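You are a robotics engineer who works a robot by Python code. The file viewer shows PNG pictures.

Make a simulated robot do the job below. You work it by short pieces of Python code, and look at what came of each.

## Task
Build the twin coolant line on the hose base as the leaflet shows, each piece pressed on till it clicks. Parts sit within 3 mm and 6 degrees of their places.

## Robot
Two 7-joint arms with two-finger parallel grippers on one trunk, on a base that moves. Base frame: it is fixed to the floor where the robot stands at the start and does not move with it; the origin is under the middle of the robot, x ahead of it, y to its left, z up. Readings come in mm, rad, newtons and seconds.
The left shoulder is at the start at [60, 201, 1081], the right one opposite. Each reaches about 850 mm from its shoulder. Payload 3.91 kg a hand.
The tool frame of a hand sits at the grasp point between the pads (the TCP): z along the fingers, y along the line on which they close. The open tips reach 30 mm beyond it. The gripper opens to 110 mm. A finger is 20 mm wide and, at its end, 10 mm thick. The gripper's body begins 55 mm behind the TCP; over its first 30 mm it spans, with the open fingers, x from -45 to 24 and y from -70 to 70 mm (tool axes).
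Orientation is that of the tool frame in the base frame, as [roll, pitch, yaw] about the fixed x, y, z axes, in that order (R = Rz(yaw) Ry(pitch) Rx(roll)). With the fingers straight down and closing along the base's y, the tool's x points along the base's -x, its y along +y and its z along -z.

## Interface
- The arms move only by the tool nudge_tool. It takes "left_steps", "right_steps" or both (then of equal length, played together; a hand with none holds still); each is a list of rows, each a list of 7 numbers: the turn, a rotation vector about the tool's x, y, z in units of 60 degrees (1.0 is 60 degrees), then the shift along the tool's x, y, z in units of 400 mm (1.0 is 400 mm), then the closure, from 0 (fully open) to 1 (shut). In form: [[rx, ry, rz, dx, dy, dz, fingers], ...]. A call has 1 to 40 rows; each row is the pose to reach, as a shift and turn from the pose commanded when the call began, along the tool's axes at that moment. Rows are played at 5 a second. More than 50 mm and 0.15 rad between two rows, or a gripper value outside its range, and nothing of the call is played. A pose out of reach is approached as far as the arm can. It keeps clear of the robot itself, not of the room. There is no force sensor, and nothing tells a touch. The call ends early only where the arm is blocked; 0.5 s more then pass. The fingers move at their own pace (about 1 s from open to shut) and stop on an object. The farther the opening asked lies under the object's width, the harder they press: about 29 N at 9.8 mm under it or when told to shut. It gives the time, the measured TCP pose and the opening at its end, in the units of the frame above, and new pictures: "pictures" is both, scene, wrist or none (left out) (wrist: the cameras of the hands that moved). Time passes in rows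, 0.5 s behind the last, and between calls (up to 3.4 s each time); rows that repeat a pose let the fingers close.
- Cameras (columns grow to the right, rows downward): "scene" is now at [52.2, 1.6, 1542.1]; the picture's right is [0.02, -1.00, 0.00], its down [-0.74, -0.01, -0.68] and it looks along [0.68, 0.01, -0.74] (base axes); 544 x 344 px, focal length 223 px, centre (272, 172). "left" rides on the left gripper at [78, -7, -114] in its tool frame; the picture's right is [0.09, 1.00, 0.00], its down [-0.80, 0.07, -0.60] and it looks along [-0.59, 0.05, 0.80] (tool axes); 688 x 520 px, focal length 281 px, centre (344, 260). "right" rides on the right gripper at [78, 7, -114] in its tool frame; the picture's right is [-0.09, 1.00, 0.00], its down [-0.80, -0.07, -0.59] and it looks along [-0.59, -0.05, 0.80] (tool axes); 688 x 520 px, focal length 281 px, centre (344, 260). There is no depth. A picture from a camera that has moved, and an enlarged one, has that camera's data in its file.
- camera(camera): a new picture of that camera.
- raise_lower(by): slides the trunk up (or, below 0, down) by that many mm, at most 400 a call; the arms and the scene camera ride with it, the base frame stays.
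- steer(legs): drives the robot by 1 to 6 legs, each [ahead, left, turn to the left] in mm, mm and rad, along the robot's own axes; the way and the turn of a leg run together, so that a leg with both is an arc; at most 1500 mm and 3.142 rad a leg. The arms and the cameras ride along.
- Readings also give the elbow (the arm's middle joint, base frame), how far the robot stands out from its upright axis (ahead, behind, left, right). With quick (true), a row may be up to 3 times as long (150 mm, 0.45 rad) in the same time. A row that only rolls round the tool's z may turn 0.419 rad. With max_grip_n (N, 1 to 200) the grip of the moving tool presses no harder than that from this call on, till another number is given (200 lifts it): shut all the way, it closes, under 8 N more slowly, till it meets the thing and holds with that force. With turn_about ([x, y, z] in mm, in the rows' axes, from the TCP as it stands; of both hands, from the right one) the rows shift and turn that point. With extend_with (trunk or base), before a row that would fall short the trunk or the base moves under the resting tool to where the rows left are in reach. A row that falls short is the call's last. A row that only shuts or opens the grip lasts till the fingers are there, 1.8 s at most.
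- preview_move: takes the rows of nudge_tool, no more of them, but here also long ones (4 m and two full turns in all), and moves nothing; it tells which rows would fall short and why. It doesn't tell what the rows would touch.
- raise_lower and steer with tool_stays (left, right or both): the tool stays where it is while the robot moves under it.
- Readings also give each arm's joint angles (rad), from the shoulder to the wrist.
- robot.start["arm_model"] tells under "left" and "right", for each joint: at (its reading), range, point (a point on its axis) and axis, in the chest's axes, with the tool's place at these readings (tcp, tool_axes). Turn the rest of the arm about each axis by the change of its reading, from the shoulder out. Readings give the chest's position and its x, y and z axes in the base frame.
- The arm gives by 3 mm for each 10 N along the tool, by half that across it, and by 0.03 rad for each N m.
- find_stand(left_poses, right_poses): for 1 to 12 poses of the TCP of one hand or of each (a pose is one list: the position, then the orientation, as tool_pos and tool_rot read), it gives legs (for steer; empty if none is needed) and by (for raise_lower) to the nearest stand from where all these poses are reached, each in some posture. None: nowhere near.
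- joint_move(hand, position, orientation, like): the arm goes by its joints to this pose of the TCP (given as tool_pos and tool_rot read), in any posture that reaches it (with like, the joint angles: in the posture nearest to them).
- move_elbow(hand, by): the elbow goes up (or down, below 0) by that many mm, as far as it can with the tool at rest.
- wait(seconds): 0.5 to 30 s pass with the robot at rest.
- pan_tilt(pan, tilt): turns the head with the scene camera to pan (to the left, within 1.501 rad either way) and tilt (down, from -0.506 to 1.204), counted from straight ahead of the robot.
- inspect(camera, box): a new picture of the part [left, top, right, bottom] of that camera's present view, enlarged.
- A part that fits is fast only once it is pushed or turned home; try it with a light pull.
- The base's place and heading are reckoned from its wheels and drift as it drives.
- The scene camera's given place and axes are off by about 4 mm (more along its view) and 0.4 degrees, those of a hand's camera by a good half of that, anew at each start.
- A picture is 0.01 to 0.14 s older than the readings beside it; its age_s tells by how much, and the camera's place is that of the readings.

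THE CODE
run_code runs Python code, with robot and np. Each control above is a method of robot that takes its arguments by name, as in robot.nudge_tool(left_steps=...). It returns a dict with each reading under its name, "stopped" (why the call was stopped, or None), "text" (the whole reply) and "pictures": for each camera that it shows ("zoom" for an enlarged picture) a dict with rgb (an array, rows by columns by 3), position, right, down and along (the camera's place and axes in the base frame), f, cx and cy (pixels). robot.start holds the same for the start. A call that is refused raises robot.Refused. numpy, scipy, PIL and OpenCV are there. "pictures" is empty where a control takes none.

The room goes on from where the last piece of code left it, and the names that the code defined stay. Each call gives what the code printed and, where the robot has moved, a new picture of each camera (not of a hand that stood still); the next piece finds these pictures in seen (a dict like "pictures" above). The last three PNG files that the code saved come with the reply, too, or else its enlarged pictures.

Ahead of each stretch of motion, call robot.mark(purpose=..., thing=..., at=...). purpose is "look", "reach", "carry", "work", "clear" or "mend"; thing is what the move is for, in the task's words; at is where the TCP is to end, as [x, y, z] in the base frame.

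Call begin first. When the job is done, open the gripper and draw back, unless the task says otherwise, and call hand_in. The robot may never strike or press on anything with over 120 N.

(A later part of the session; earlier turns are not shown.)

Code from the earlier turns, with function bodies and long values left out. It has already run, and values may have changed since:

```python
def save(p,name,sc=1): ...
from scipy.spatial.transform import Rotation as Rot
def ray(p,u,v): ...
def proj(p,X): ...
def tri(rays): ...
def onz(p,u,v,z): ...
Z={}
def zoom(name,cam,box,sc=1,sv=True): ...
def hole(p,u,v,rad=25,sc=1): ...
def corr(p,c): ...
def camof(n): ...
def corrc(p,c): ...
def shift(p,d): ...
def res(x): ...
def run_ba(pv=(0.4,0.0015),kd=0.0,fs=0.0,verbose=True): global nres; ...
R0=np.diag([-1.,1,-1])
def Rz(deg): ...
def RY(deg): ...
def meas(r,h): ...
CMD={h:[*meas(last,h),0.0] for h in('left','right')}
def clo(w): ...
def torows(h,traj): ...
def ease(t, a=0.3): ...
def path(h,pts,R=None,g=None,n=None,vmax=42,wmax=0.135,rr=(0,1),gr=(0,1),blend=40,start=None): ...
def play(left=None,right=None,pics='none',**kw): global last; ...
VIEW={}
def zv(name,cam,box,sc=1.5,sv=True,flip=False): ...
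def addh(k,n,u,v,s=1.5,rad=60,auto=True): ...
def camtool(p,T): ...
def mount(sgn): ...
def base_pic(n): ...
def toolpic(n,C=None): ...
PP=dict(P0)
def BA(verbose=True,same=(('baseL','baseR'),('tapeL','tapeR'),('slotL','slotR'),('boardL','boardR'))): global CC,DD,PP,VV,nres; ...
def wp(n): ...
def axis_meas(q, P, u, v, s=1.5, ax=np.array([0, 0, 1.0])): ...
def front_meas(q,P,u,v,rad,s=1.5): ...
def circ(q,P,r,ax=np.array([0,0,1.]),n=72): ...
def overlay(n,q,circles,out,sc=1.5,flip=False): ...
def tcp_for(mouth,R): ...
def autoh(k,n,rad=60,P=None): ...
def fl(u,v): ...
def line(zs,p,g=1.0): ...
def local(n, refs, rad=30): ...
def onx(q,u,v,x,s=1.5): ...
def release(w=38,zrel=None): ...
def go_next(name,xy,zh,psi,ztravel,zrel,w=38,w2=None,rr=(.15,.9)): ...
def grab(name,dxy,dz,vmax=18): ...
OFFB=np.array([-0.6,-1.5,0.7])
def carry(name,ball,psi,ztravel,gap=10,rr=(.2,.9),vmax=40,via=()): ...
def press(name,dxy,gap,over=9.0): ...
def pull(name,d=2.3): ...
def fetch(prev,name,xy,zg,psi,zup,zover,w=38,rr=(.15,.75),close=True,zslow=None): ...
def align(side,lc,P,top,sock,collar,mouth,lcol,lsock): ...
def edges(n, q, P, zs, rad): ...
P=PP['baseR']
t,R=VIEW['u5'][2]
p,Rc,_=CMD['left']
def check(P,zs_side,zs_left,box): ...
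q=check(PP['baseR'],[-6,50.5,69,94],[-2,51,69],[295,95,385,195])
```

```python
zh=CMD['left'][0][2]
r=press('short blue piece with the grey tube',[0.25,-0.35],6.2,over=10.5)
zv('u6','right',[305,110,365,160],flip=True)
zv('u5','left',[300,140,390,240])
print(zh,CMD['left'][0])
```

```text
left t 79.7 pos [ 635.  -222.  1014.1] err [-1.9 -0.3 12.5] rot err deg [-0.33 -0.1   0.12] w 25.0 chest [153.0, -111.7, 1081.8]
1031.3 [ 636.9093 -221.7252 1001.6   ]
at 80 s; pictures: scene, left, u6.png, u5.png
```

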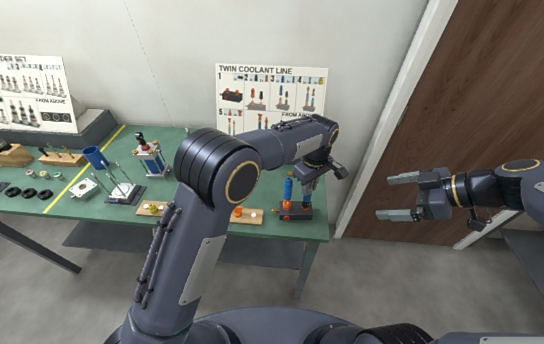

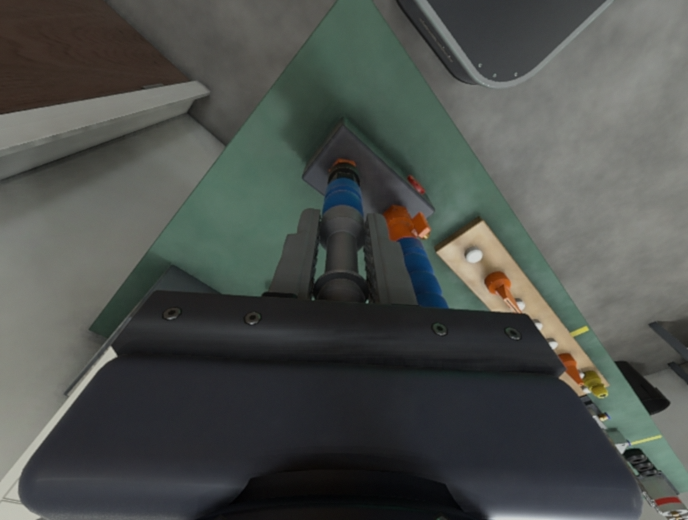

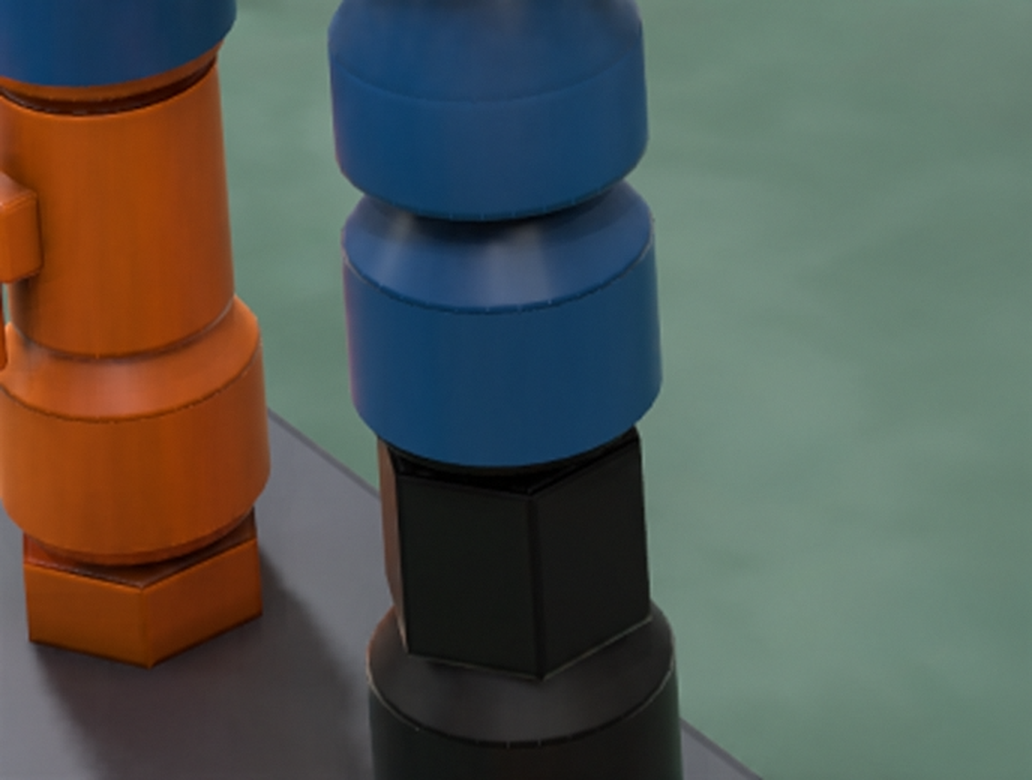

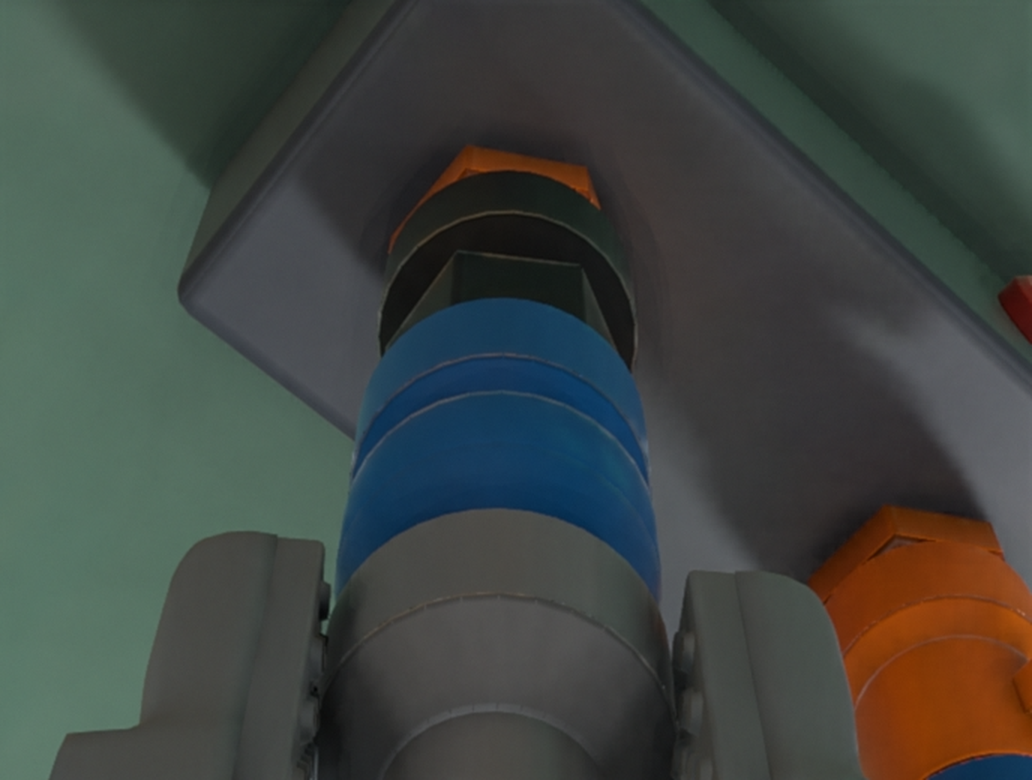

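```python
p=CMD['left'][0]
robot.mark(purpose='work',thing='right line, light pull to check the clicks',at=[635.5,-221.6,1014.2])
r=play(line([1005.5,1009.5,1012.5,1014.3,1015.5,1016.2],p))
zv('u1','right',[290,80,410,200],flip=True)
```

```text
left t 81.2 pos [ 637.7 -221.2 1017.7] err [0.8 0.5 1.5] rot err deg [0.01 0.15 0.06] w 25.0 chest [152.3, -111.4, 1081.4]
at 81 s; pictures: scene, left, u1.png
```

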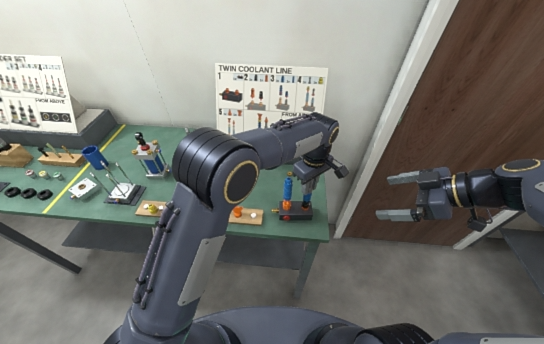

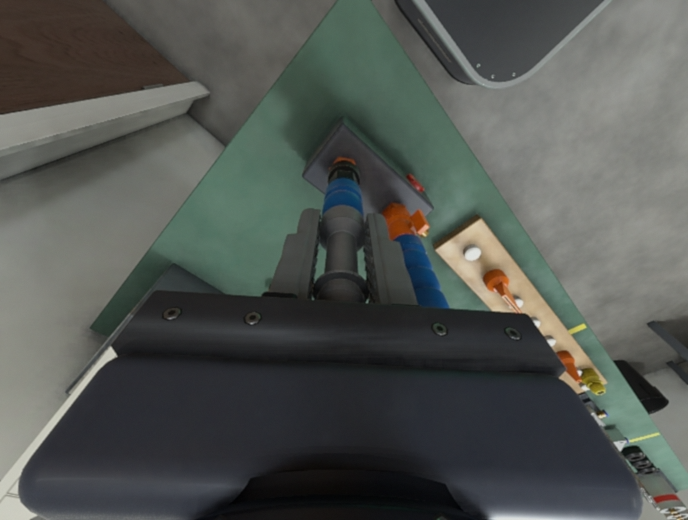

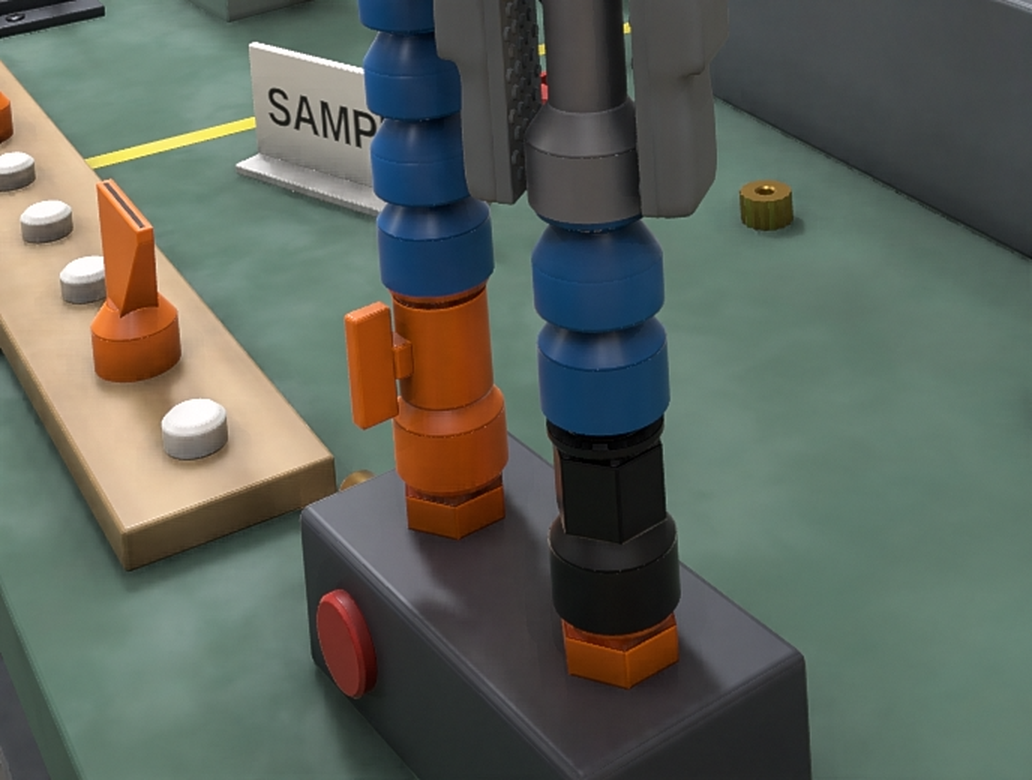

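```python
p,Rc,_=CMD['left']
robot.mark(purpose='mend',thing='short blue piece with the grey tube, lifted clear of the black piece',at=[636.5,-221.5,1033])
r=play([(p+d,Rc,1.0) for d in np.array([[0,0,4],[0,0,10],[0,0,14],[0,0,15.1]])])
q=check(PP['baseR'],[-6,50.5,69,94],[-2,51,69],[295,95,385,195])
```

```text
left t 82.2 pos [ 636.3 -220.1 1031.9] err [-0.6  1.6  0.6] rot err deg [0.01 0.15 0.06] w 25.0 chest [152.3, -111.5, 1081.4]
side
 [[-6.   -0.49 -0.23 -0.36]
 [50.5  -0.5  -0.25 -0.37]
 [69.   -0.41 -0.09 -0.25]
 [94.   -0.42 -0.75 -0.59]]
left
 [[-2.   -1.51 -1.91 -1.71]
 [51.   -1.37 -1.87 -1.62]
 [69.   -1.55 -1.37 -1.46]]
at 82 s; pictures: scene, left, u4.png, u5.png
```

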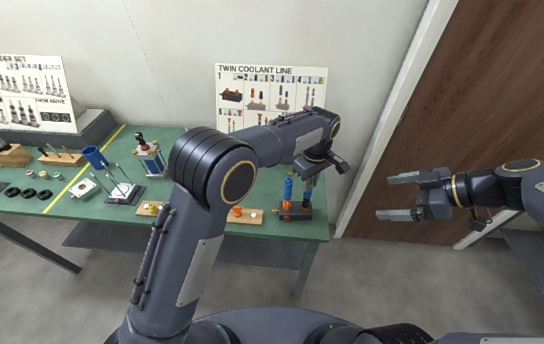

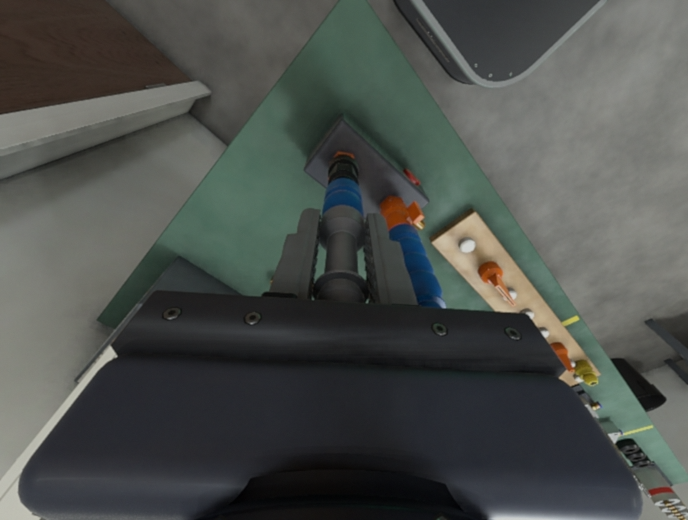

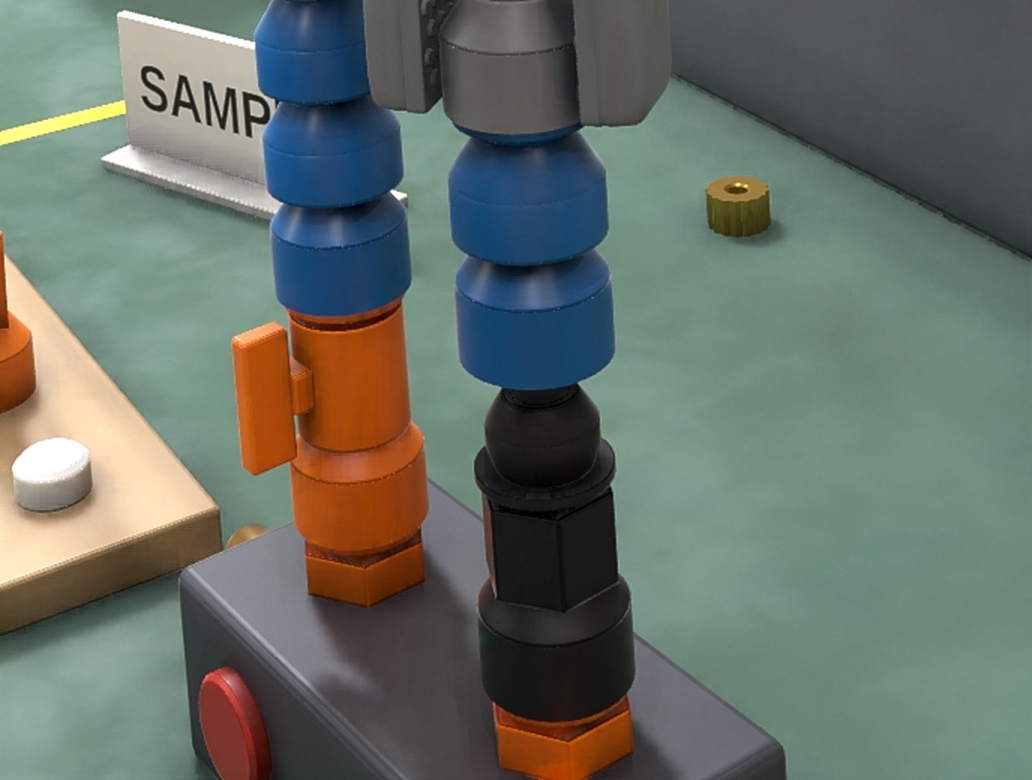

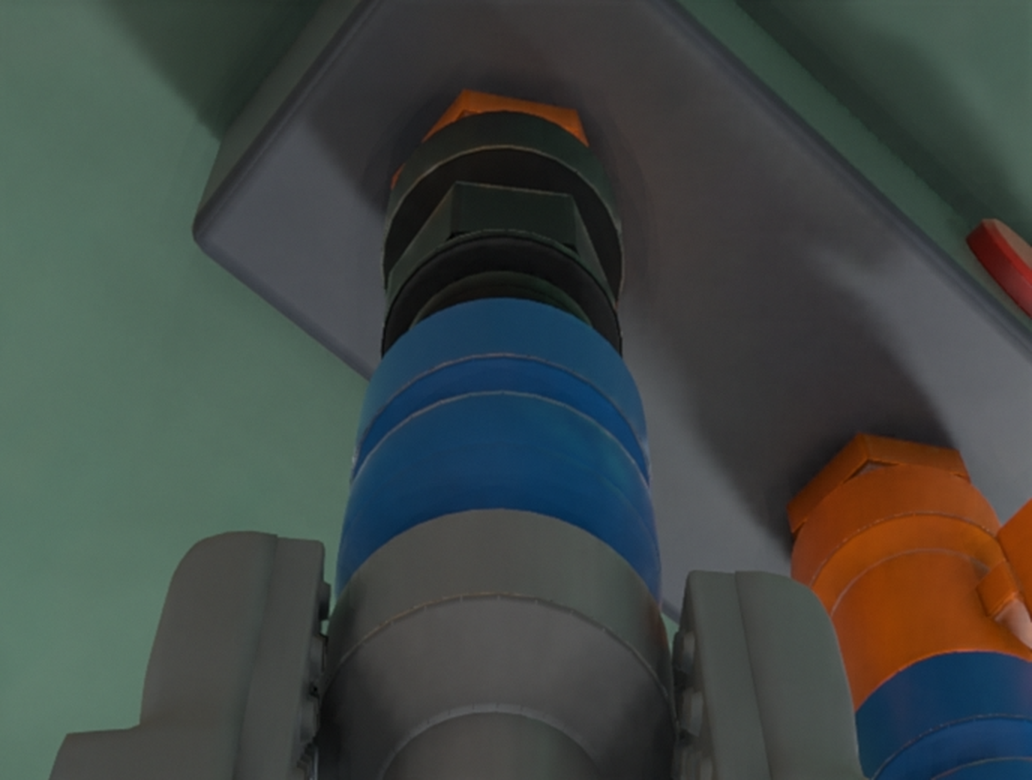

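```python
r=press('short blue piece with the grey tube',[-0.1,0.1],6.6,over=10.0)
zv('u6','right',[305,110,365,160],flip=True)
p=CMD['left'][0]
robot.mark(purpose='work',thing='right line, light pull to check the clicks',at=[635.5,-221.6,1014.2])
r=play(line([1005.5,1009.5,1012.3,1013.8],p))
zv('u7','right',[305,110,365,160],flip=True)
zv('u1','right',[290,80,410,200],flip=True)
```

```text
left t 84.6 pos [ 636.1 -220.9 1012.8] err [-0.7  0.7 11.1] rot err deg [-0.31 -0.02  0.12] w 25.0 chest [152.9, -111.4, 1080.9]
left t 85.7 pos [ 636.6 -222.1 1016. ] err [-0.2 -0.5  2.2] rot err deg [-0.13  0.12  0.12] w 25.0 chest [153.1, -112.2, 1079.8]
at 86 s; pictures: scene, left, u6.png, u7.png, u1.png
```

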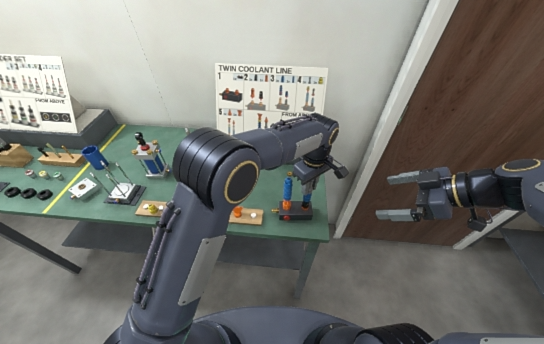

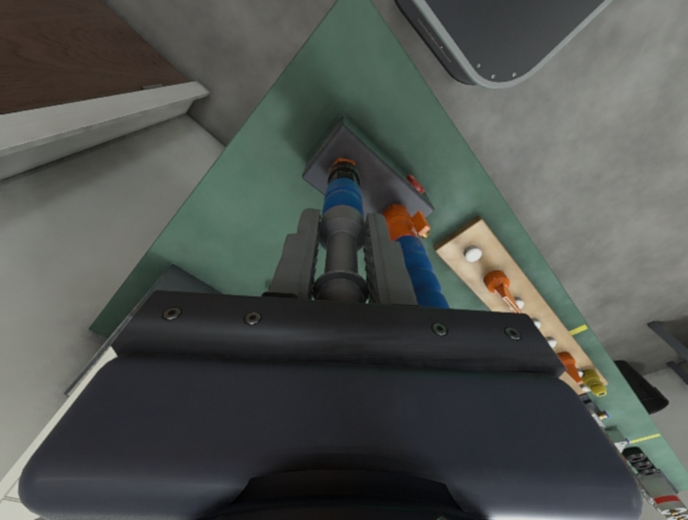

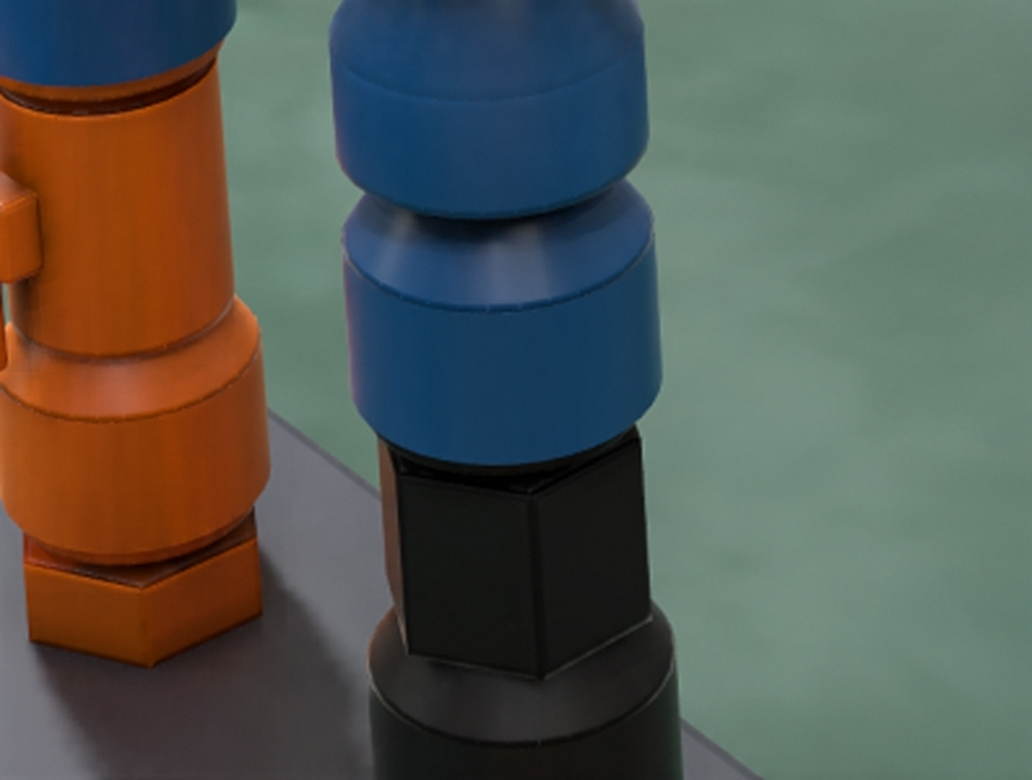

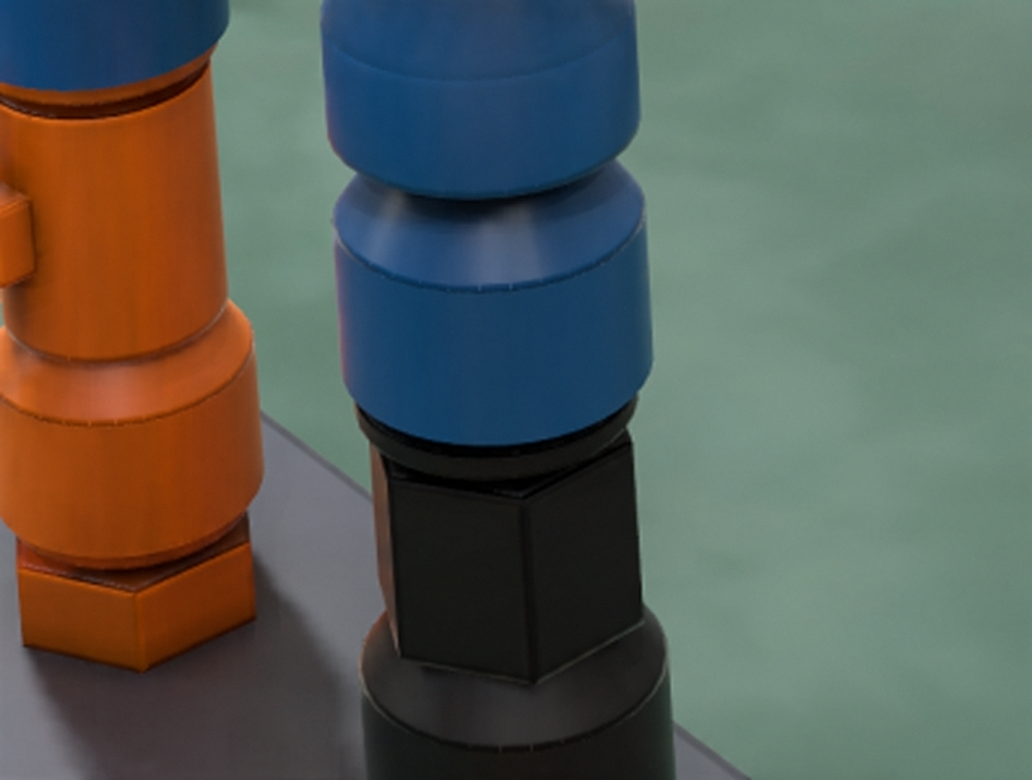

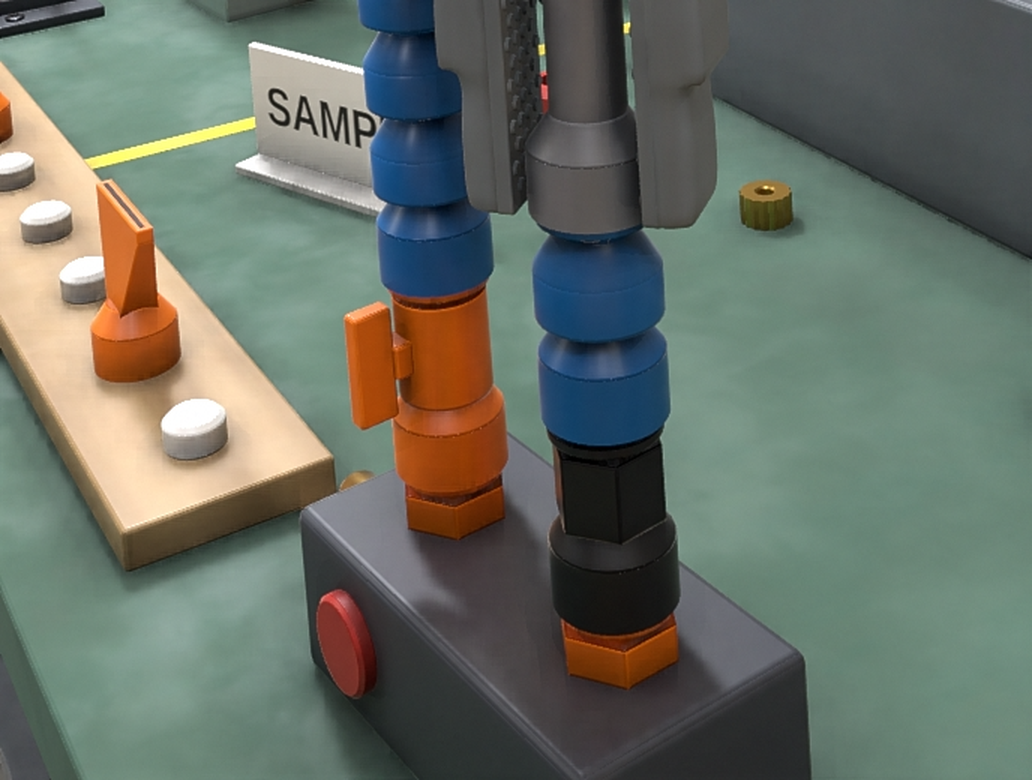

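```python
from scipy.ndimage import map_coordinates,gaussian_filter
def zedge(n,P,z0,span=2.5,r_=13,q=None):
    q=q or wp(n);g=gaussian_filter(Z[n]['rgb'].astype(float),(0.6,0.6,0))
    d=(q['position']-P)[:2];a0=np.arctan2(d[1],d[0]);s=np.arange(-span,span+.001,.02);prof=0
    for a in a0+np.radians(np.linspace(-20,20,15)):
        uv=proj(q,P+np.array([r_*np.cos(a),r_*np.sin(a),z0])+np.outer(s,[0,0,1]))-0.5
        prof=prof+np.stack([map_coordinates(g[...,c],[uv[:,1],uv[:,0]],order=1) for c in range(3)],1)
    gr=np.linalg.norm(np.gradient(prof,axis=0),axis=1);k=gr.argmax();w=np.clip(gr-gr.max()*.5,0,None)*(np.abs(s-s[k])<.6)
    return z0+(s*w).sum()/w.sum()
for n in['o2','q2','t3','u1']:
    a=zedge(n,PP['baseR'],25.5,3);b=zedge(n,PP['baseR'],-12.7,1.3);c=zedge(n,PP['baseL'],33.3,2);print(n,round(a,2),round(b,2),round(c,2),'short-black',round(a-b,2),'short-long',round(a-c,2))
for n in['p2','u6','u7']:
    a=zedge(n,PP['baseR'],25.5,3);c=zedge(n,PP['baseL'],33.3,2);print(n,round(a,2),round(c,2),'short-long',round(a-c,2))
```

```text
code61:9: RuntimeWarning: invalid value encountered in scalar divide
  return z0+(s*w).sum()/w.sum()
o2 25.88 nan 31.38 short-black nan short-long -5.5
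q2 25.4 nan 33.73 short-black nan short-long -8.34
t3 25.61 -12.2 31.39 short-black 37.81 short-long -5.78
u1 26.23 -13.34 33.06 short-black 39.57 short-long -6.83
p2 25.73 31.35 short-long -5.62
u6 24.68 33.44 short-long -8.76
u7 26.29 32.97 short-long -6.68
at 86 s; pictures: none, as the robot has not moved
```

```python
def zedge(n,P,z0,span=2.5,r_=13,w3=(0,0,1),q=None):
    q=q or wp(n);g=gaussian_filter(Z[n]['rgb'].astype(float)@np.array(w3,float),0.6)
    d=(q['position']-P)[:2];a0=np.arctan2(d[1],d[0]);s=np.arange(-span,span+.001,.02);prof=0
    for a in a0+np.radians(np.linspace(-20,20,15)):
        uv=proj(q,P+np.array([r_*np.cos(a),r_*np.sin(a),z0])+np.outer(s,[0,0,1]))-0.5
        prof=prof+map_coordinates(g,[uv[:,1],uv[:,0]],order=1)
    gr=np.gradient(prof);k=gr.argmax();w=np.clip(gr-gr.max()*.5,0,None)*(np.abs(s-s[k])<.6)
    return z0+(s*w).sum()/w.sum()
def depths(n):
    a=zedge(n,PP['baseR'],26,3);b=zedge(n,PP['baseR'],-12.7,1.5,w3=(-1,0,0));c=zedge(n,PP['baseL'],33.3,2,w3=(-1,0,1));e=zedge(n,PP['baseR'],0.3,1.2,w3=(1,1,1))
    return np.round([a,b,c,e,a-b,a-c],2)
for n in['o2','q2','t3','p2','u6','u7','u1']: print(n,depths(n))
```

```text
code62:8: RuntimeWarning: invalid value encountered in scalar divide
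  return z0+(s*w).sum()/w.sum()
o2 [25.88   nan 31.4   1.45   nan -5.53]
q2 [25.39   nan 33.71  1.11   nan -8.33]
t3 [ 25.59 -12.18  33.99   1.36  37.77  -8.4 ]
p2 [25.73   nan 31.37   nan   nan -5.64]
u6 [24.68   nan 33.44  0.75   nan -8.76]
u7 [26.29   nan 32.97  0.3    nan -6.68]
u1 [ 26.21 -13.33  33.04   0.3   39.54  -6.83]
at 86 s; pictures: none, as the robot has not moved
```

```python
p,Rc,_=CMD['left']
robot.mark(purpose='mend',thing='short blue piece with the grey tube, lifted clear and pressed on again',at=[636.5,-221.5,1014])
r=play(line([1018,1027,1038,1046,1049,1046,1038,1030,1024,1019,1015,1012,1010],p))
BOX=[305,85,375,160]
def st(tag=''):
    zv('w','right',BOX,sv=False);d=depths('w');e=edges('w',wp('w'),PP['baseR'],[-6,31.5,50],[13]*3)[:,3]
    print('  cmd z %.1f'%CMD['left'][0][2],'short-black',d[4],'short-long',d[5],'lat',(e-e[0]).round(2))
st()
for z in(1008.5,1007):
    play(line([z],p));st()
zv('w','right',BOX,flip=True)
```

```text
left t 88.8 pos [ 637.5 -221.4 1013. ] err [0.7 0.2 3. ] rot err deg [-0.18  0.08  0.  ] w 25.0 chest [152.8, -112.2, 1079.9]
  cmd z 1010.0 short-black 37.73 short-long -8.5 lat [0.   0.03 0.02]
left t 89.2 pos [ 637.5 -221.5 1013. ] err [0.7 0.1 4.5] rot err deg [-0.22  0.05  0.06] w 25.0 chest [152.7, -112.1, 1079.9]
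  cmd z 1008.5 short-black 37.71 short-long -8.51 lat [0.   0.06 0.06]
left t 89.7 pos [ 637.6 -221.6 1013. ] err [0.8 0.  6. ] rot err deg [-0.22  0.05  0.06] w 25.0 chest [151.7, -112.2, 1080.9]
  cmd z 1007.0 short-black 37.67 short-long -8.57 lat [0.   0.12 0.13]
at 90 s; pictures: scene, w.png
```

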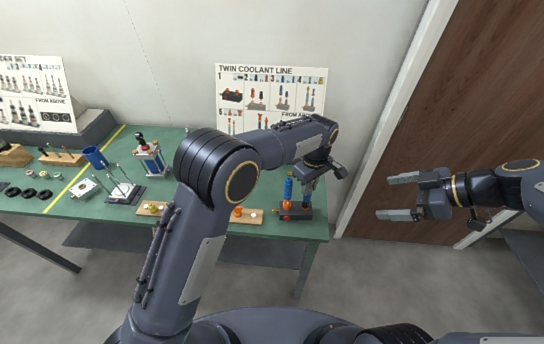

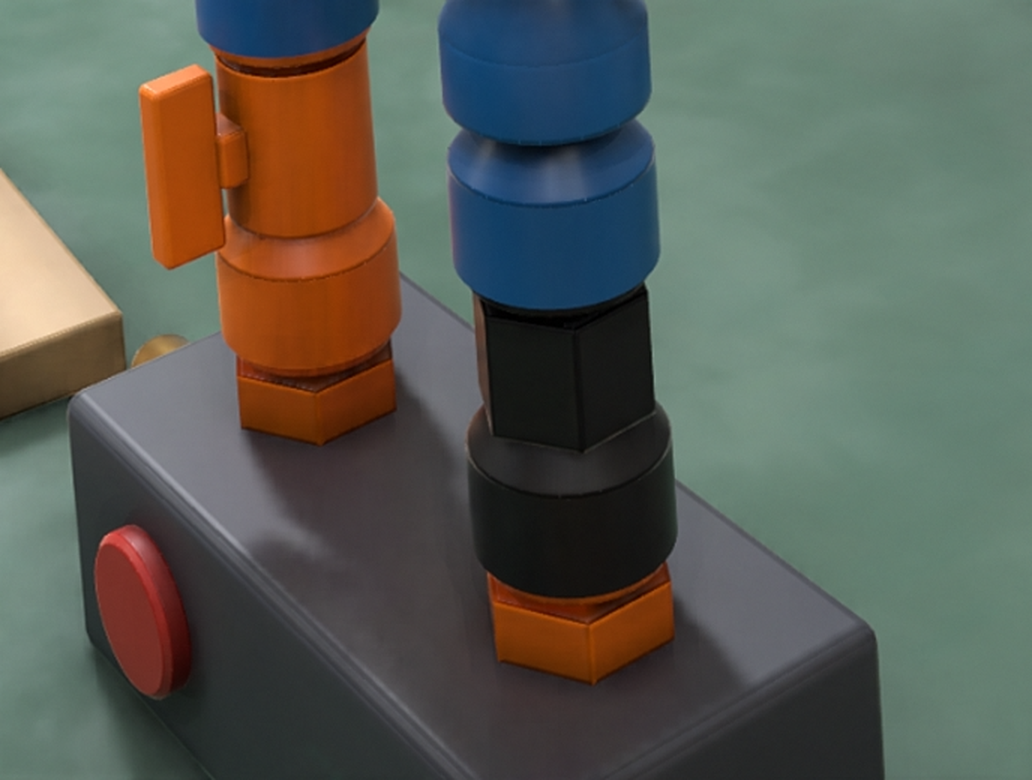

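```python
robot.mark(purpose='work',thing='right line, light pull to check the clicks',at=[636.5,-221.5,1014])
play(line([1010,1012.2,1013.4],p));st()
zv('w','right',BOX,flip=True)
```

```text
left t 90.6 pos [ 637.  -221.7 1015.6] err [ 0.2 -0.1  2.2] rot err deg [-0.13  0.12  0.06] w 25.0 chest [154.2, -112.7, 1081.3]
  cmd z 1013.4 short-black 39.25 short-long -6.96 lat [0.   0.24 0.27]
at 91 s; pictures: scene, w.png
```

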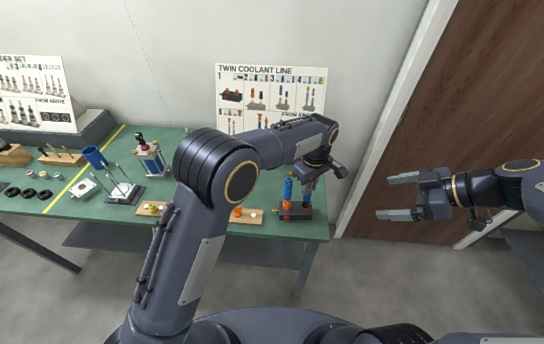

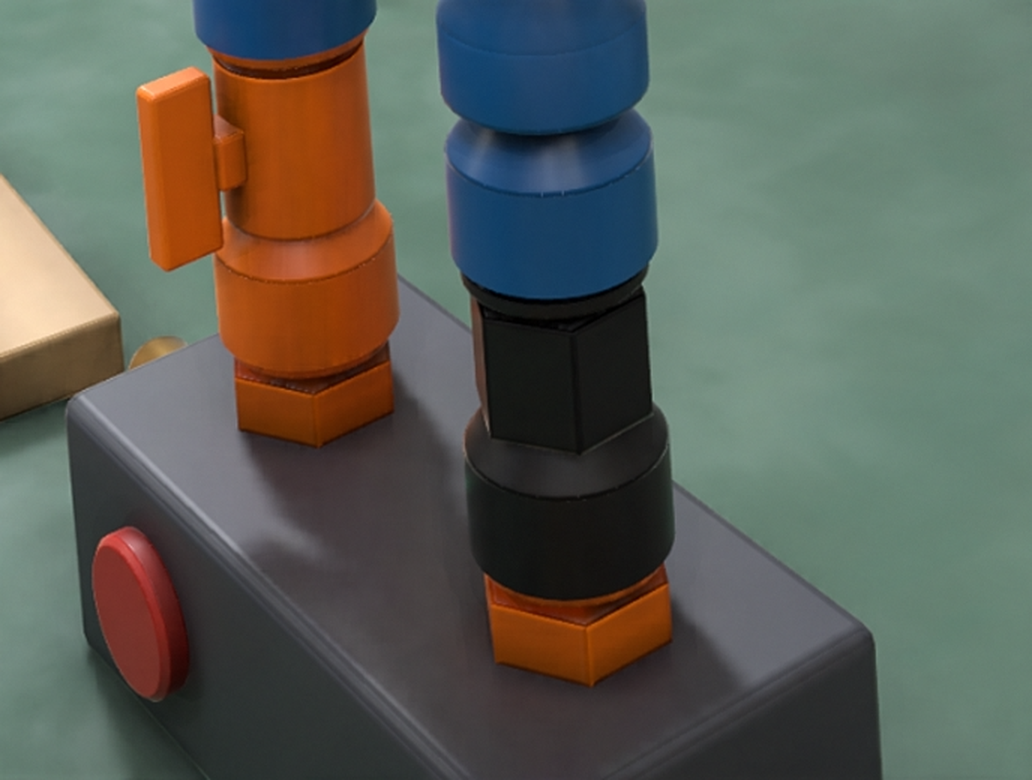

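```python
robot.mark(purpose='mend',thing='short blue piece, pressed on till it clicks',at=[636.5,-221.5,1014])
play(line([1011,1008,1006,1004.5,1003.5,1003],p));st()
robot.mark(purpose='work',thing='right line, light pull to check the clicks',at=[636.5,-221.5,1014])
play(line([1006,1009.5,1012.2,1013.4],p));st()
zv('w','right',BOX,flip=True)
```

```text
left t 92.0 pos [ 636.1 -222.  1012.8] err [-0.7 -0.4  9.8] rot err deg [-0.15 -0.04  0.06] w 25.0 chest [150.6, -111.6, 1080.7]
  cmd z 1003.0 short-black 37.57 short-long -8.62 lat [0.   0.45 0.5 ]
left t 93.1 pos [ 635.4 -220.2 1016.2] err [-1.4  1.4  2.8] rot err deg [-0.16  0.16  0.  ] w 25.0 chest [151.8, -112.3, 1080.4]
  cmd z 1013.4 short-black 39.48 short-long -6.69 lat [0.   0.11 0.12]
at 93 s; pictures: scene, w.png
```

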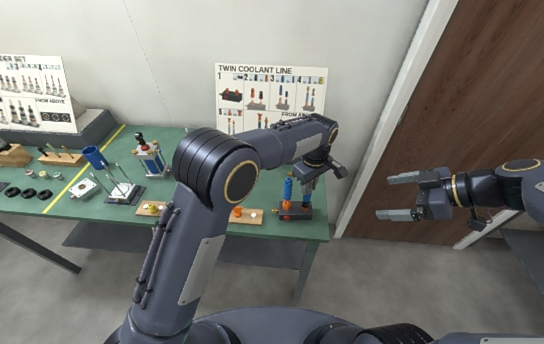

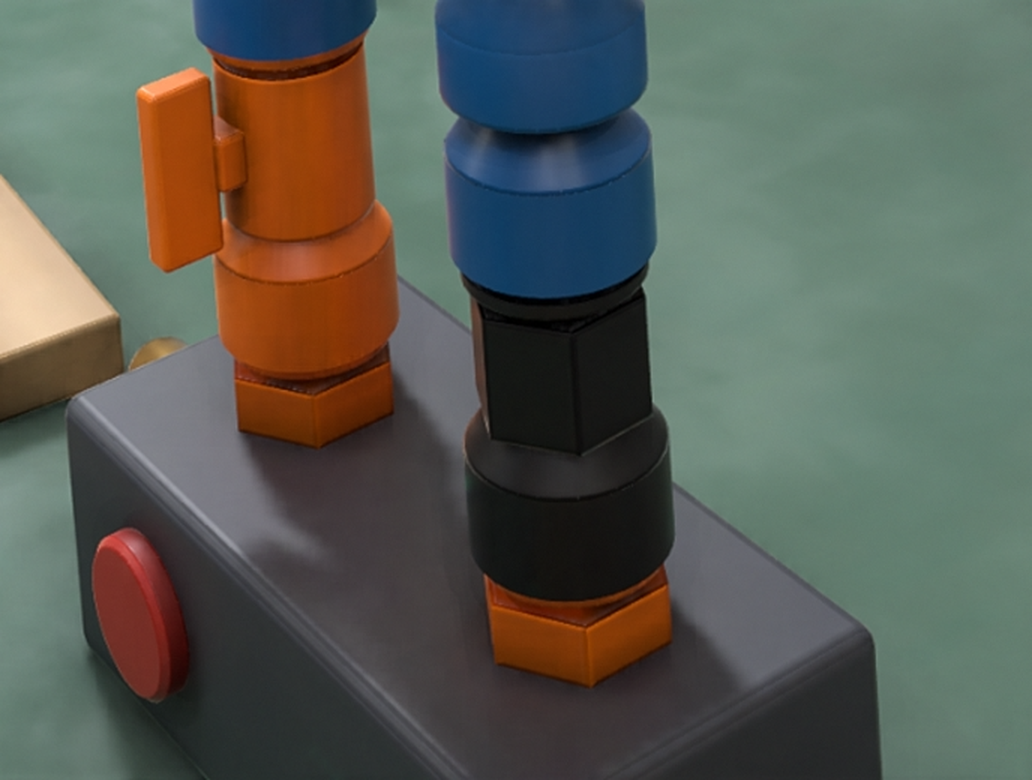

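```python
def RT(psi,th): return Rz(psi)@Rot.from_euler('y',-th,degrees=True).as_matrix()@R0
def hand_boxes(w):
    h=w/2
    return [((-10,h,0),(10,h+10.5,30)),((-10,-h-10.5,0),(10,-h,30)),((-10,h,-55),(10,h+16,3)),((-10,-h-16,-55),(10,-h,3)),
            ((-24,-70,-115),(24,70,-55)),((-47,-22,-105),(-20,22,-55)),((-42,-42,-230),(42,42,-115)),((58,-28,-150),(105,15,-100))]
def obstacles(hR,hL):
    o={}
    for nm,P,h in(('R',PP['baseR'],hR),('L',PP['baseL'],hL)):
        z=np.arange(890,h+.1,4);a=np.linspace(0,2*np.pi,16,endpoint=False)
        o[nm]=np.array([[P[0]+13*np.cos(b),P[1]+13*np.sin(b),zz] for zz in z for b in a])
    o['handle']=np.array([[x,-158,z] for x in(611,617) for z in range(915,946,5)])
    o['table']=np.array([[x,y,851] for x in range(565,800,10) for y in range(-300,100,10)]+[[x,y,890] for x in range(605,670,6) for y in range(-250,-100,6)])
    t,R=CMD['right'][:2]
    o['rhand']=np.array([t+R@[x,y,z] for x in(-12,12) for y in(-70,-55,55,70) for z in range(-110,31,10)]+[t+R@[x,y,z] for x in(-45,24) for y in range(-70,71,10) for z in(-55,-110)])
    return o
def clearance(traj,o):
    out={}
    for k,Pts in o.items():
        m=[]
        for p,R,g in traj:
            L=(Pts-p)@R
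            m.append(min(np.linalg.norm(np.maximum(0,np.maximum(np.array(a)-L,L-np.array(b))),axis=1).min() for a,b in hand_boxes(110*(1-g))))
        out[k]=np.round(m).astype(int)
    return out
pc=np.array([636.8,-221.6,1011.6]);Rc=CMD['left'][1];g=clo(40)
G=np.r_[PP['baseR'][:2],938.3+16.5];Rs=RT(0,80);pre=G-Rs[:,2]*52-OFFB
t1=path('left',[pc+Rc[:,0]*32+[0,0,0],pre+[-22,-3,22],pre],Rs,g,vmax=30,wmax=0.14,rr=(.14,.92),blend=20,start=[pc,Rc,g])
print(len(t1))
for k,v in clearance(t1,obstacles(1054,1043)).items(): print(k,v)
t2=[(G-OFFB,Rs,g)]
for k,v in clearance(t2,obstacles(1054,1043)).items(): print(k,v)
print(robot.preview_move(left_steps=torows('left',t1+t2+[(G-OFFB+[0,0,70],Rs,g)]))['text'])
```

```text
20
R [ 7  7  7  7  8  8  9 12 14 15 17 20 23 24 22 20 17 15 14 14]
L [19 21 23 27 30 36 38 39 38 37 37 37 37 35 31 29 27 25 24 24]
handle [50 51 52 54 56 57 57 56 54 52 50 48 45 41 36 34 33 32 32 32]
table [92 92 92 92 91 89 86 83 80 78 76 75 73 69 65 64 62 60 59 58]
rhand [ 88  87  83  79  72  51  30  16  32  34  44  54  57  69  82  96 102 104 105 105]
R [6]
L [14]
handle [26]
table [48]
rhand [110]
every row is in reach
at 93 s; pictures: scene
```

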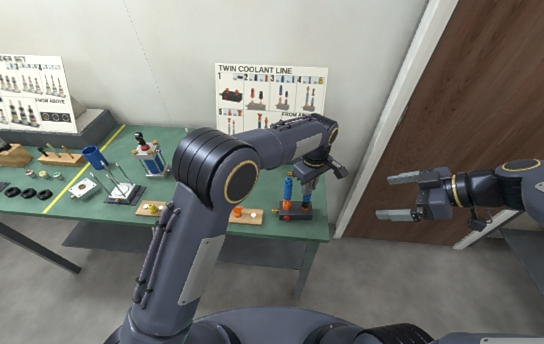

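```python
def sm(x): x=np.clip(x,0,1);return x*x*(3-2*x)
def swing(n=22):
    tp=path('left',[pc+[-34,-8,0],pre+[-20,6,22],pre],Rc,g,n=n,blend=20,start=[pc,Rc,g]);out=[]
    for i,(p,_,gg) in enumerate(tp):
        s=(i+1)/n;psi=36.3*(1-sm(s/0.42));th=80*ease((s-0.24)/0.76,0.25)
        out.append((p,RT(psi,float(th)),gg))
    return out
t1=swing()
q_=[(pc,Rc,g)]+t1;print(max(Rot.from_matrix(a[1].T@b[1]).magnitude() for a,b in zip(q_,q_[1:])))
for k,v in clearance(t1,obstacles(1054,1043)).items(): print(k,v)
print(robot.preview_move(left_steps=torows('left',t1+t2))['text'])
```

```text
0.1113447688672621
R [ 7  7  6  6  7  8  9 11 13 16 20 23 24 25 25 22 19 17 15 14 14 14]
L [18 18 17 18 19 20 23 24 26 31 31 31 31 32 31 29 27 25 25 24 24 24]
handle [50 50 50 51 51 52 52 52 51 49 47 44 42 40 37 34 32 31 31 31 32 32]
table [92 92 92 92 92 91 91 89 87 84 81 78 76 72 68 62 59 58 58 58 58 58]
rhand [ 88  86  82  79  79  81  81  82  84  72  64  61  63  65  67  73  80  87  94 100 104 105]
every row is in reach
at 93 s; pictures: scene
```

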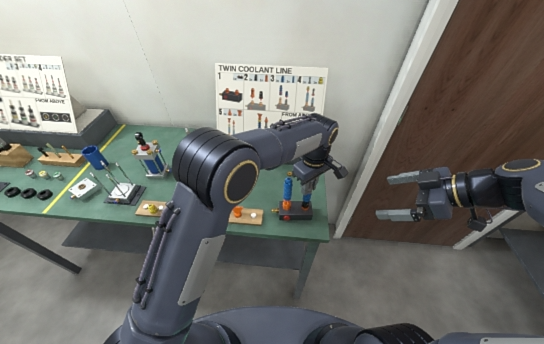

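```python
robot.mark(purpose='mend',thing='short blue piece, set on its seat to be gripped anew',at=[636.5,-221.5,1013])
pc=np.r_[CMD['left'][0][:2],1011.4]
r=play([(pc,Rc,1.0),(pc,Rc,1.0),(pc,Rc,g)]);st()
zv('w2','right',[280,85,420,230],flip=True)
```

```text
left t 94.2 pos [ 635.3 -221.4 1013.1] err [-1.5  0.2  1.7] rot err deg [-0.06  0.24  0.  ] w 40.3 chest [151.9, -112.2, 1080.4]
  cmd z 1011.4 short-black 39.17 short-long -7.0 lat [0.   0.23 0.11]
at 94 s; pictures: scene, left, w2.png
```

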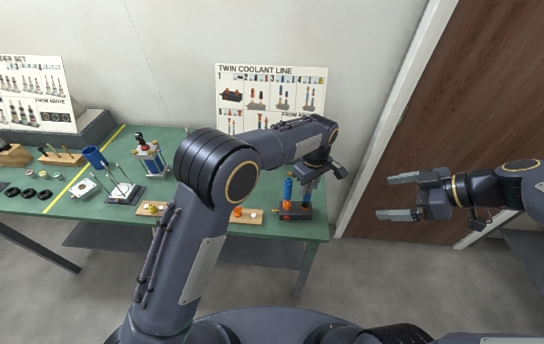

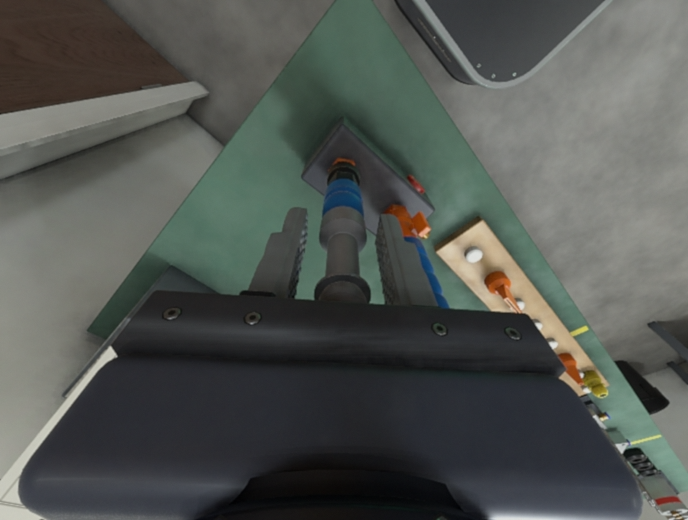

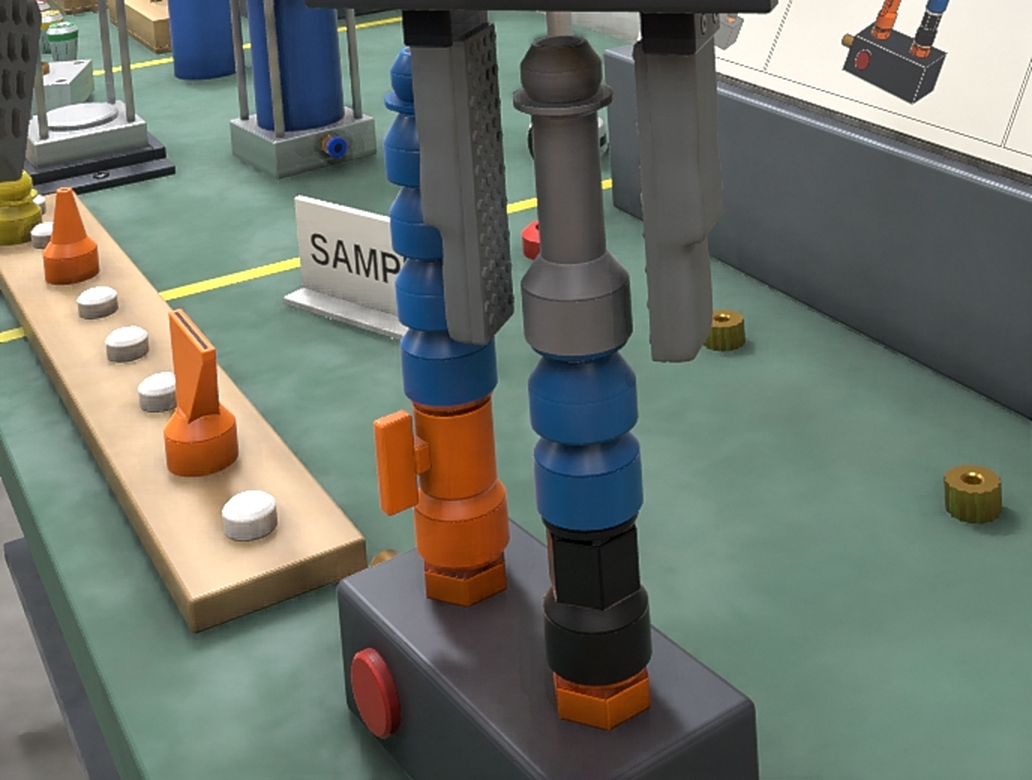

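```python
robot.mark(purpose='mend',thing='short blue piece, gripped from the front',at=(pre+OFFB).round(1).tolist())
t1=swing()
r=play(t1);print(r['text'])
zv('x1','left',[250,110,450,300])
zv('x2','right',[280,85,440,230],flip=True)
```

```text
left t 100.3 pos [ 584.1 -220.   964.4] err [-1.8  0.1  1.3] rot err deg [-0.08 -0.1  -0.34] w 40.3 chest [151.6, -112.3, 1080.5]
time: 100.3
left_tool_pos: [584.1, -220.0, 964.4]
left_tool_rot: [-3.134, 1.398, -3.14]
left_gripper_width: 40.3
left_joint angles: [-0.749, 1.206, 0.271, 1.963, -2.231, 1.616, 2.646]
left_elbow: [443.5, -72.1, 1267.4]
right_tool_pos: [519.2, -401.2, 1120.7]
right_tool_rot: [3.139, 0.838, -2.101]
right_gripper_width: 109.9
right_joint angles: [-0.161, -0.099, -0.674, 1.955, 0.522, 1.155, -1.822]
right_elbow: [174.5, -429.9, 1393.9]
left joints allow a turn about the tool's z of: [5.934, -0.873]
trunk travel left (down, up): [-525.0, 65.0]
robot x, y, heading: [151.0, -107.5, -0.002]
stands out: [465.0, 287.0, 297.0, 487.0]
chest position: [151.6, -112.3, 1080.5]
chest axes: [[1.0, 0.0005, -0.0012], [-0.0005, 1.0, 0.0014], [0.0012, -0.0014, 1.0]]
head pan, tilt: [0.019, 0.826]
at 100 s; pictures: scene, left, x1.png, x2.png
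```

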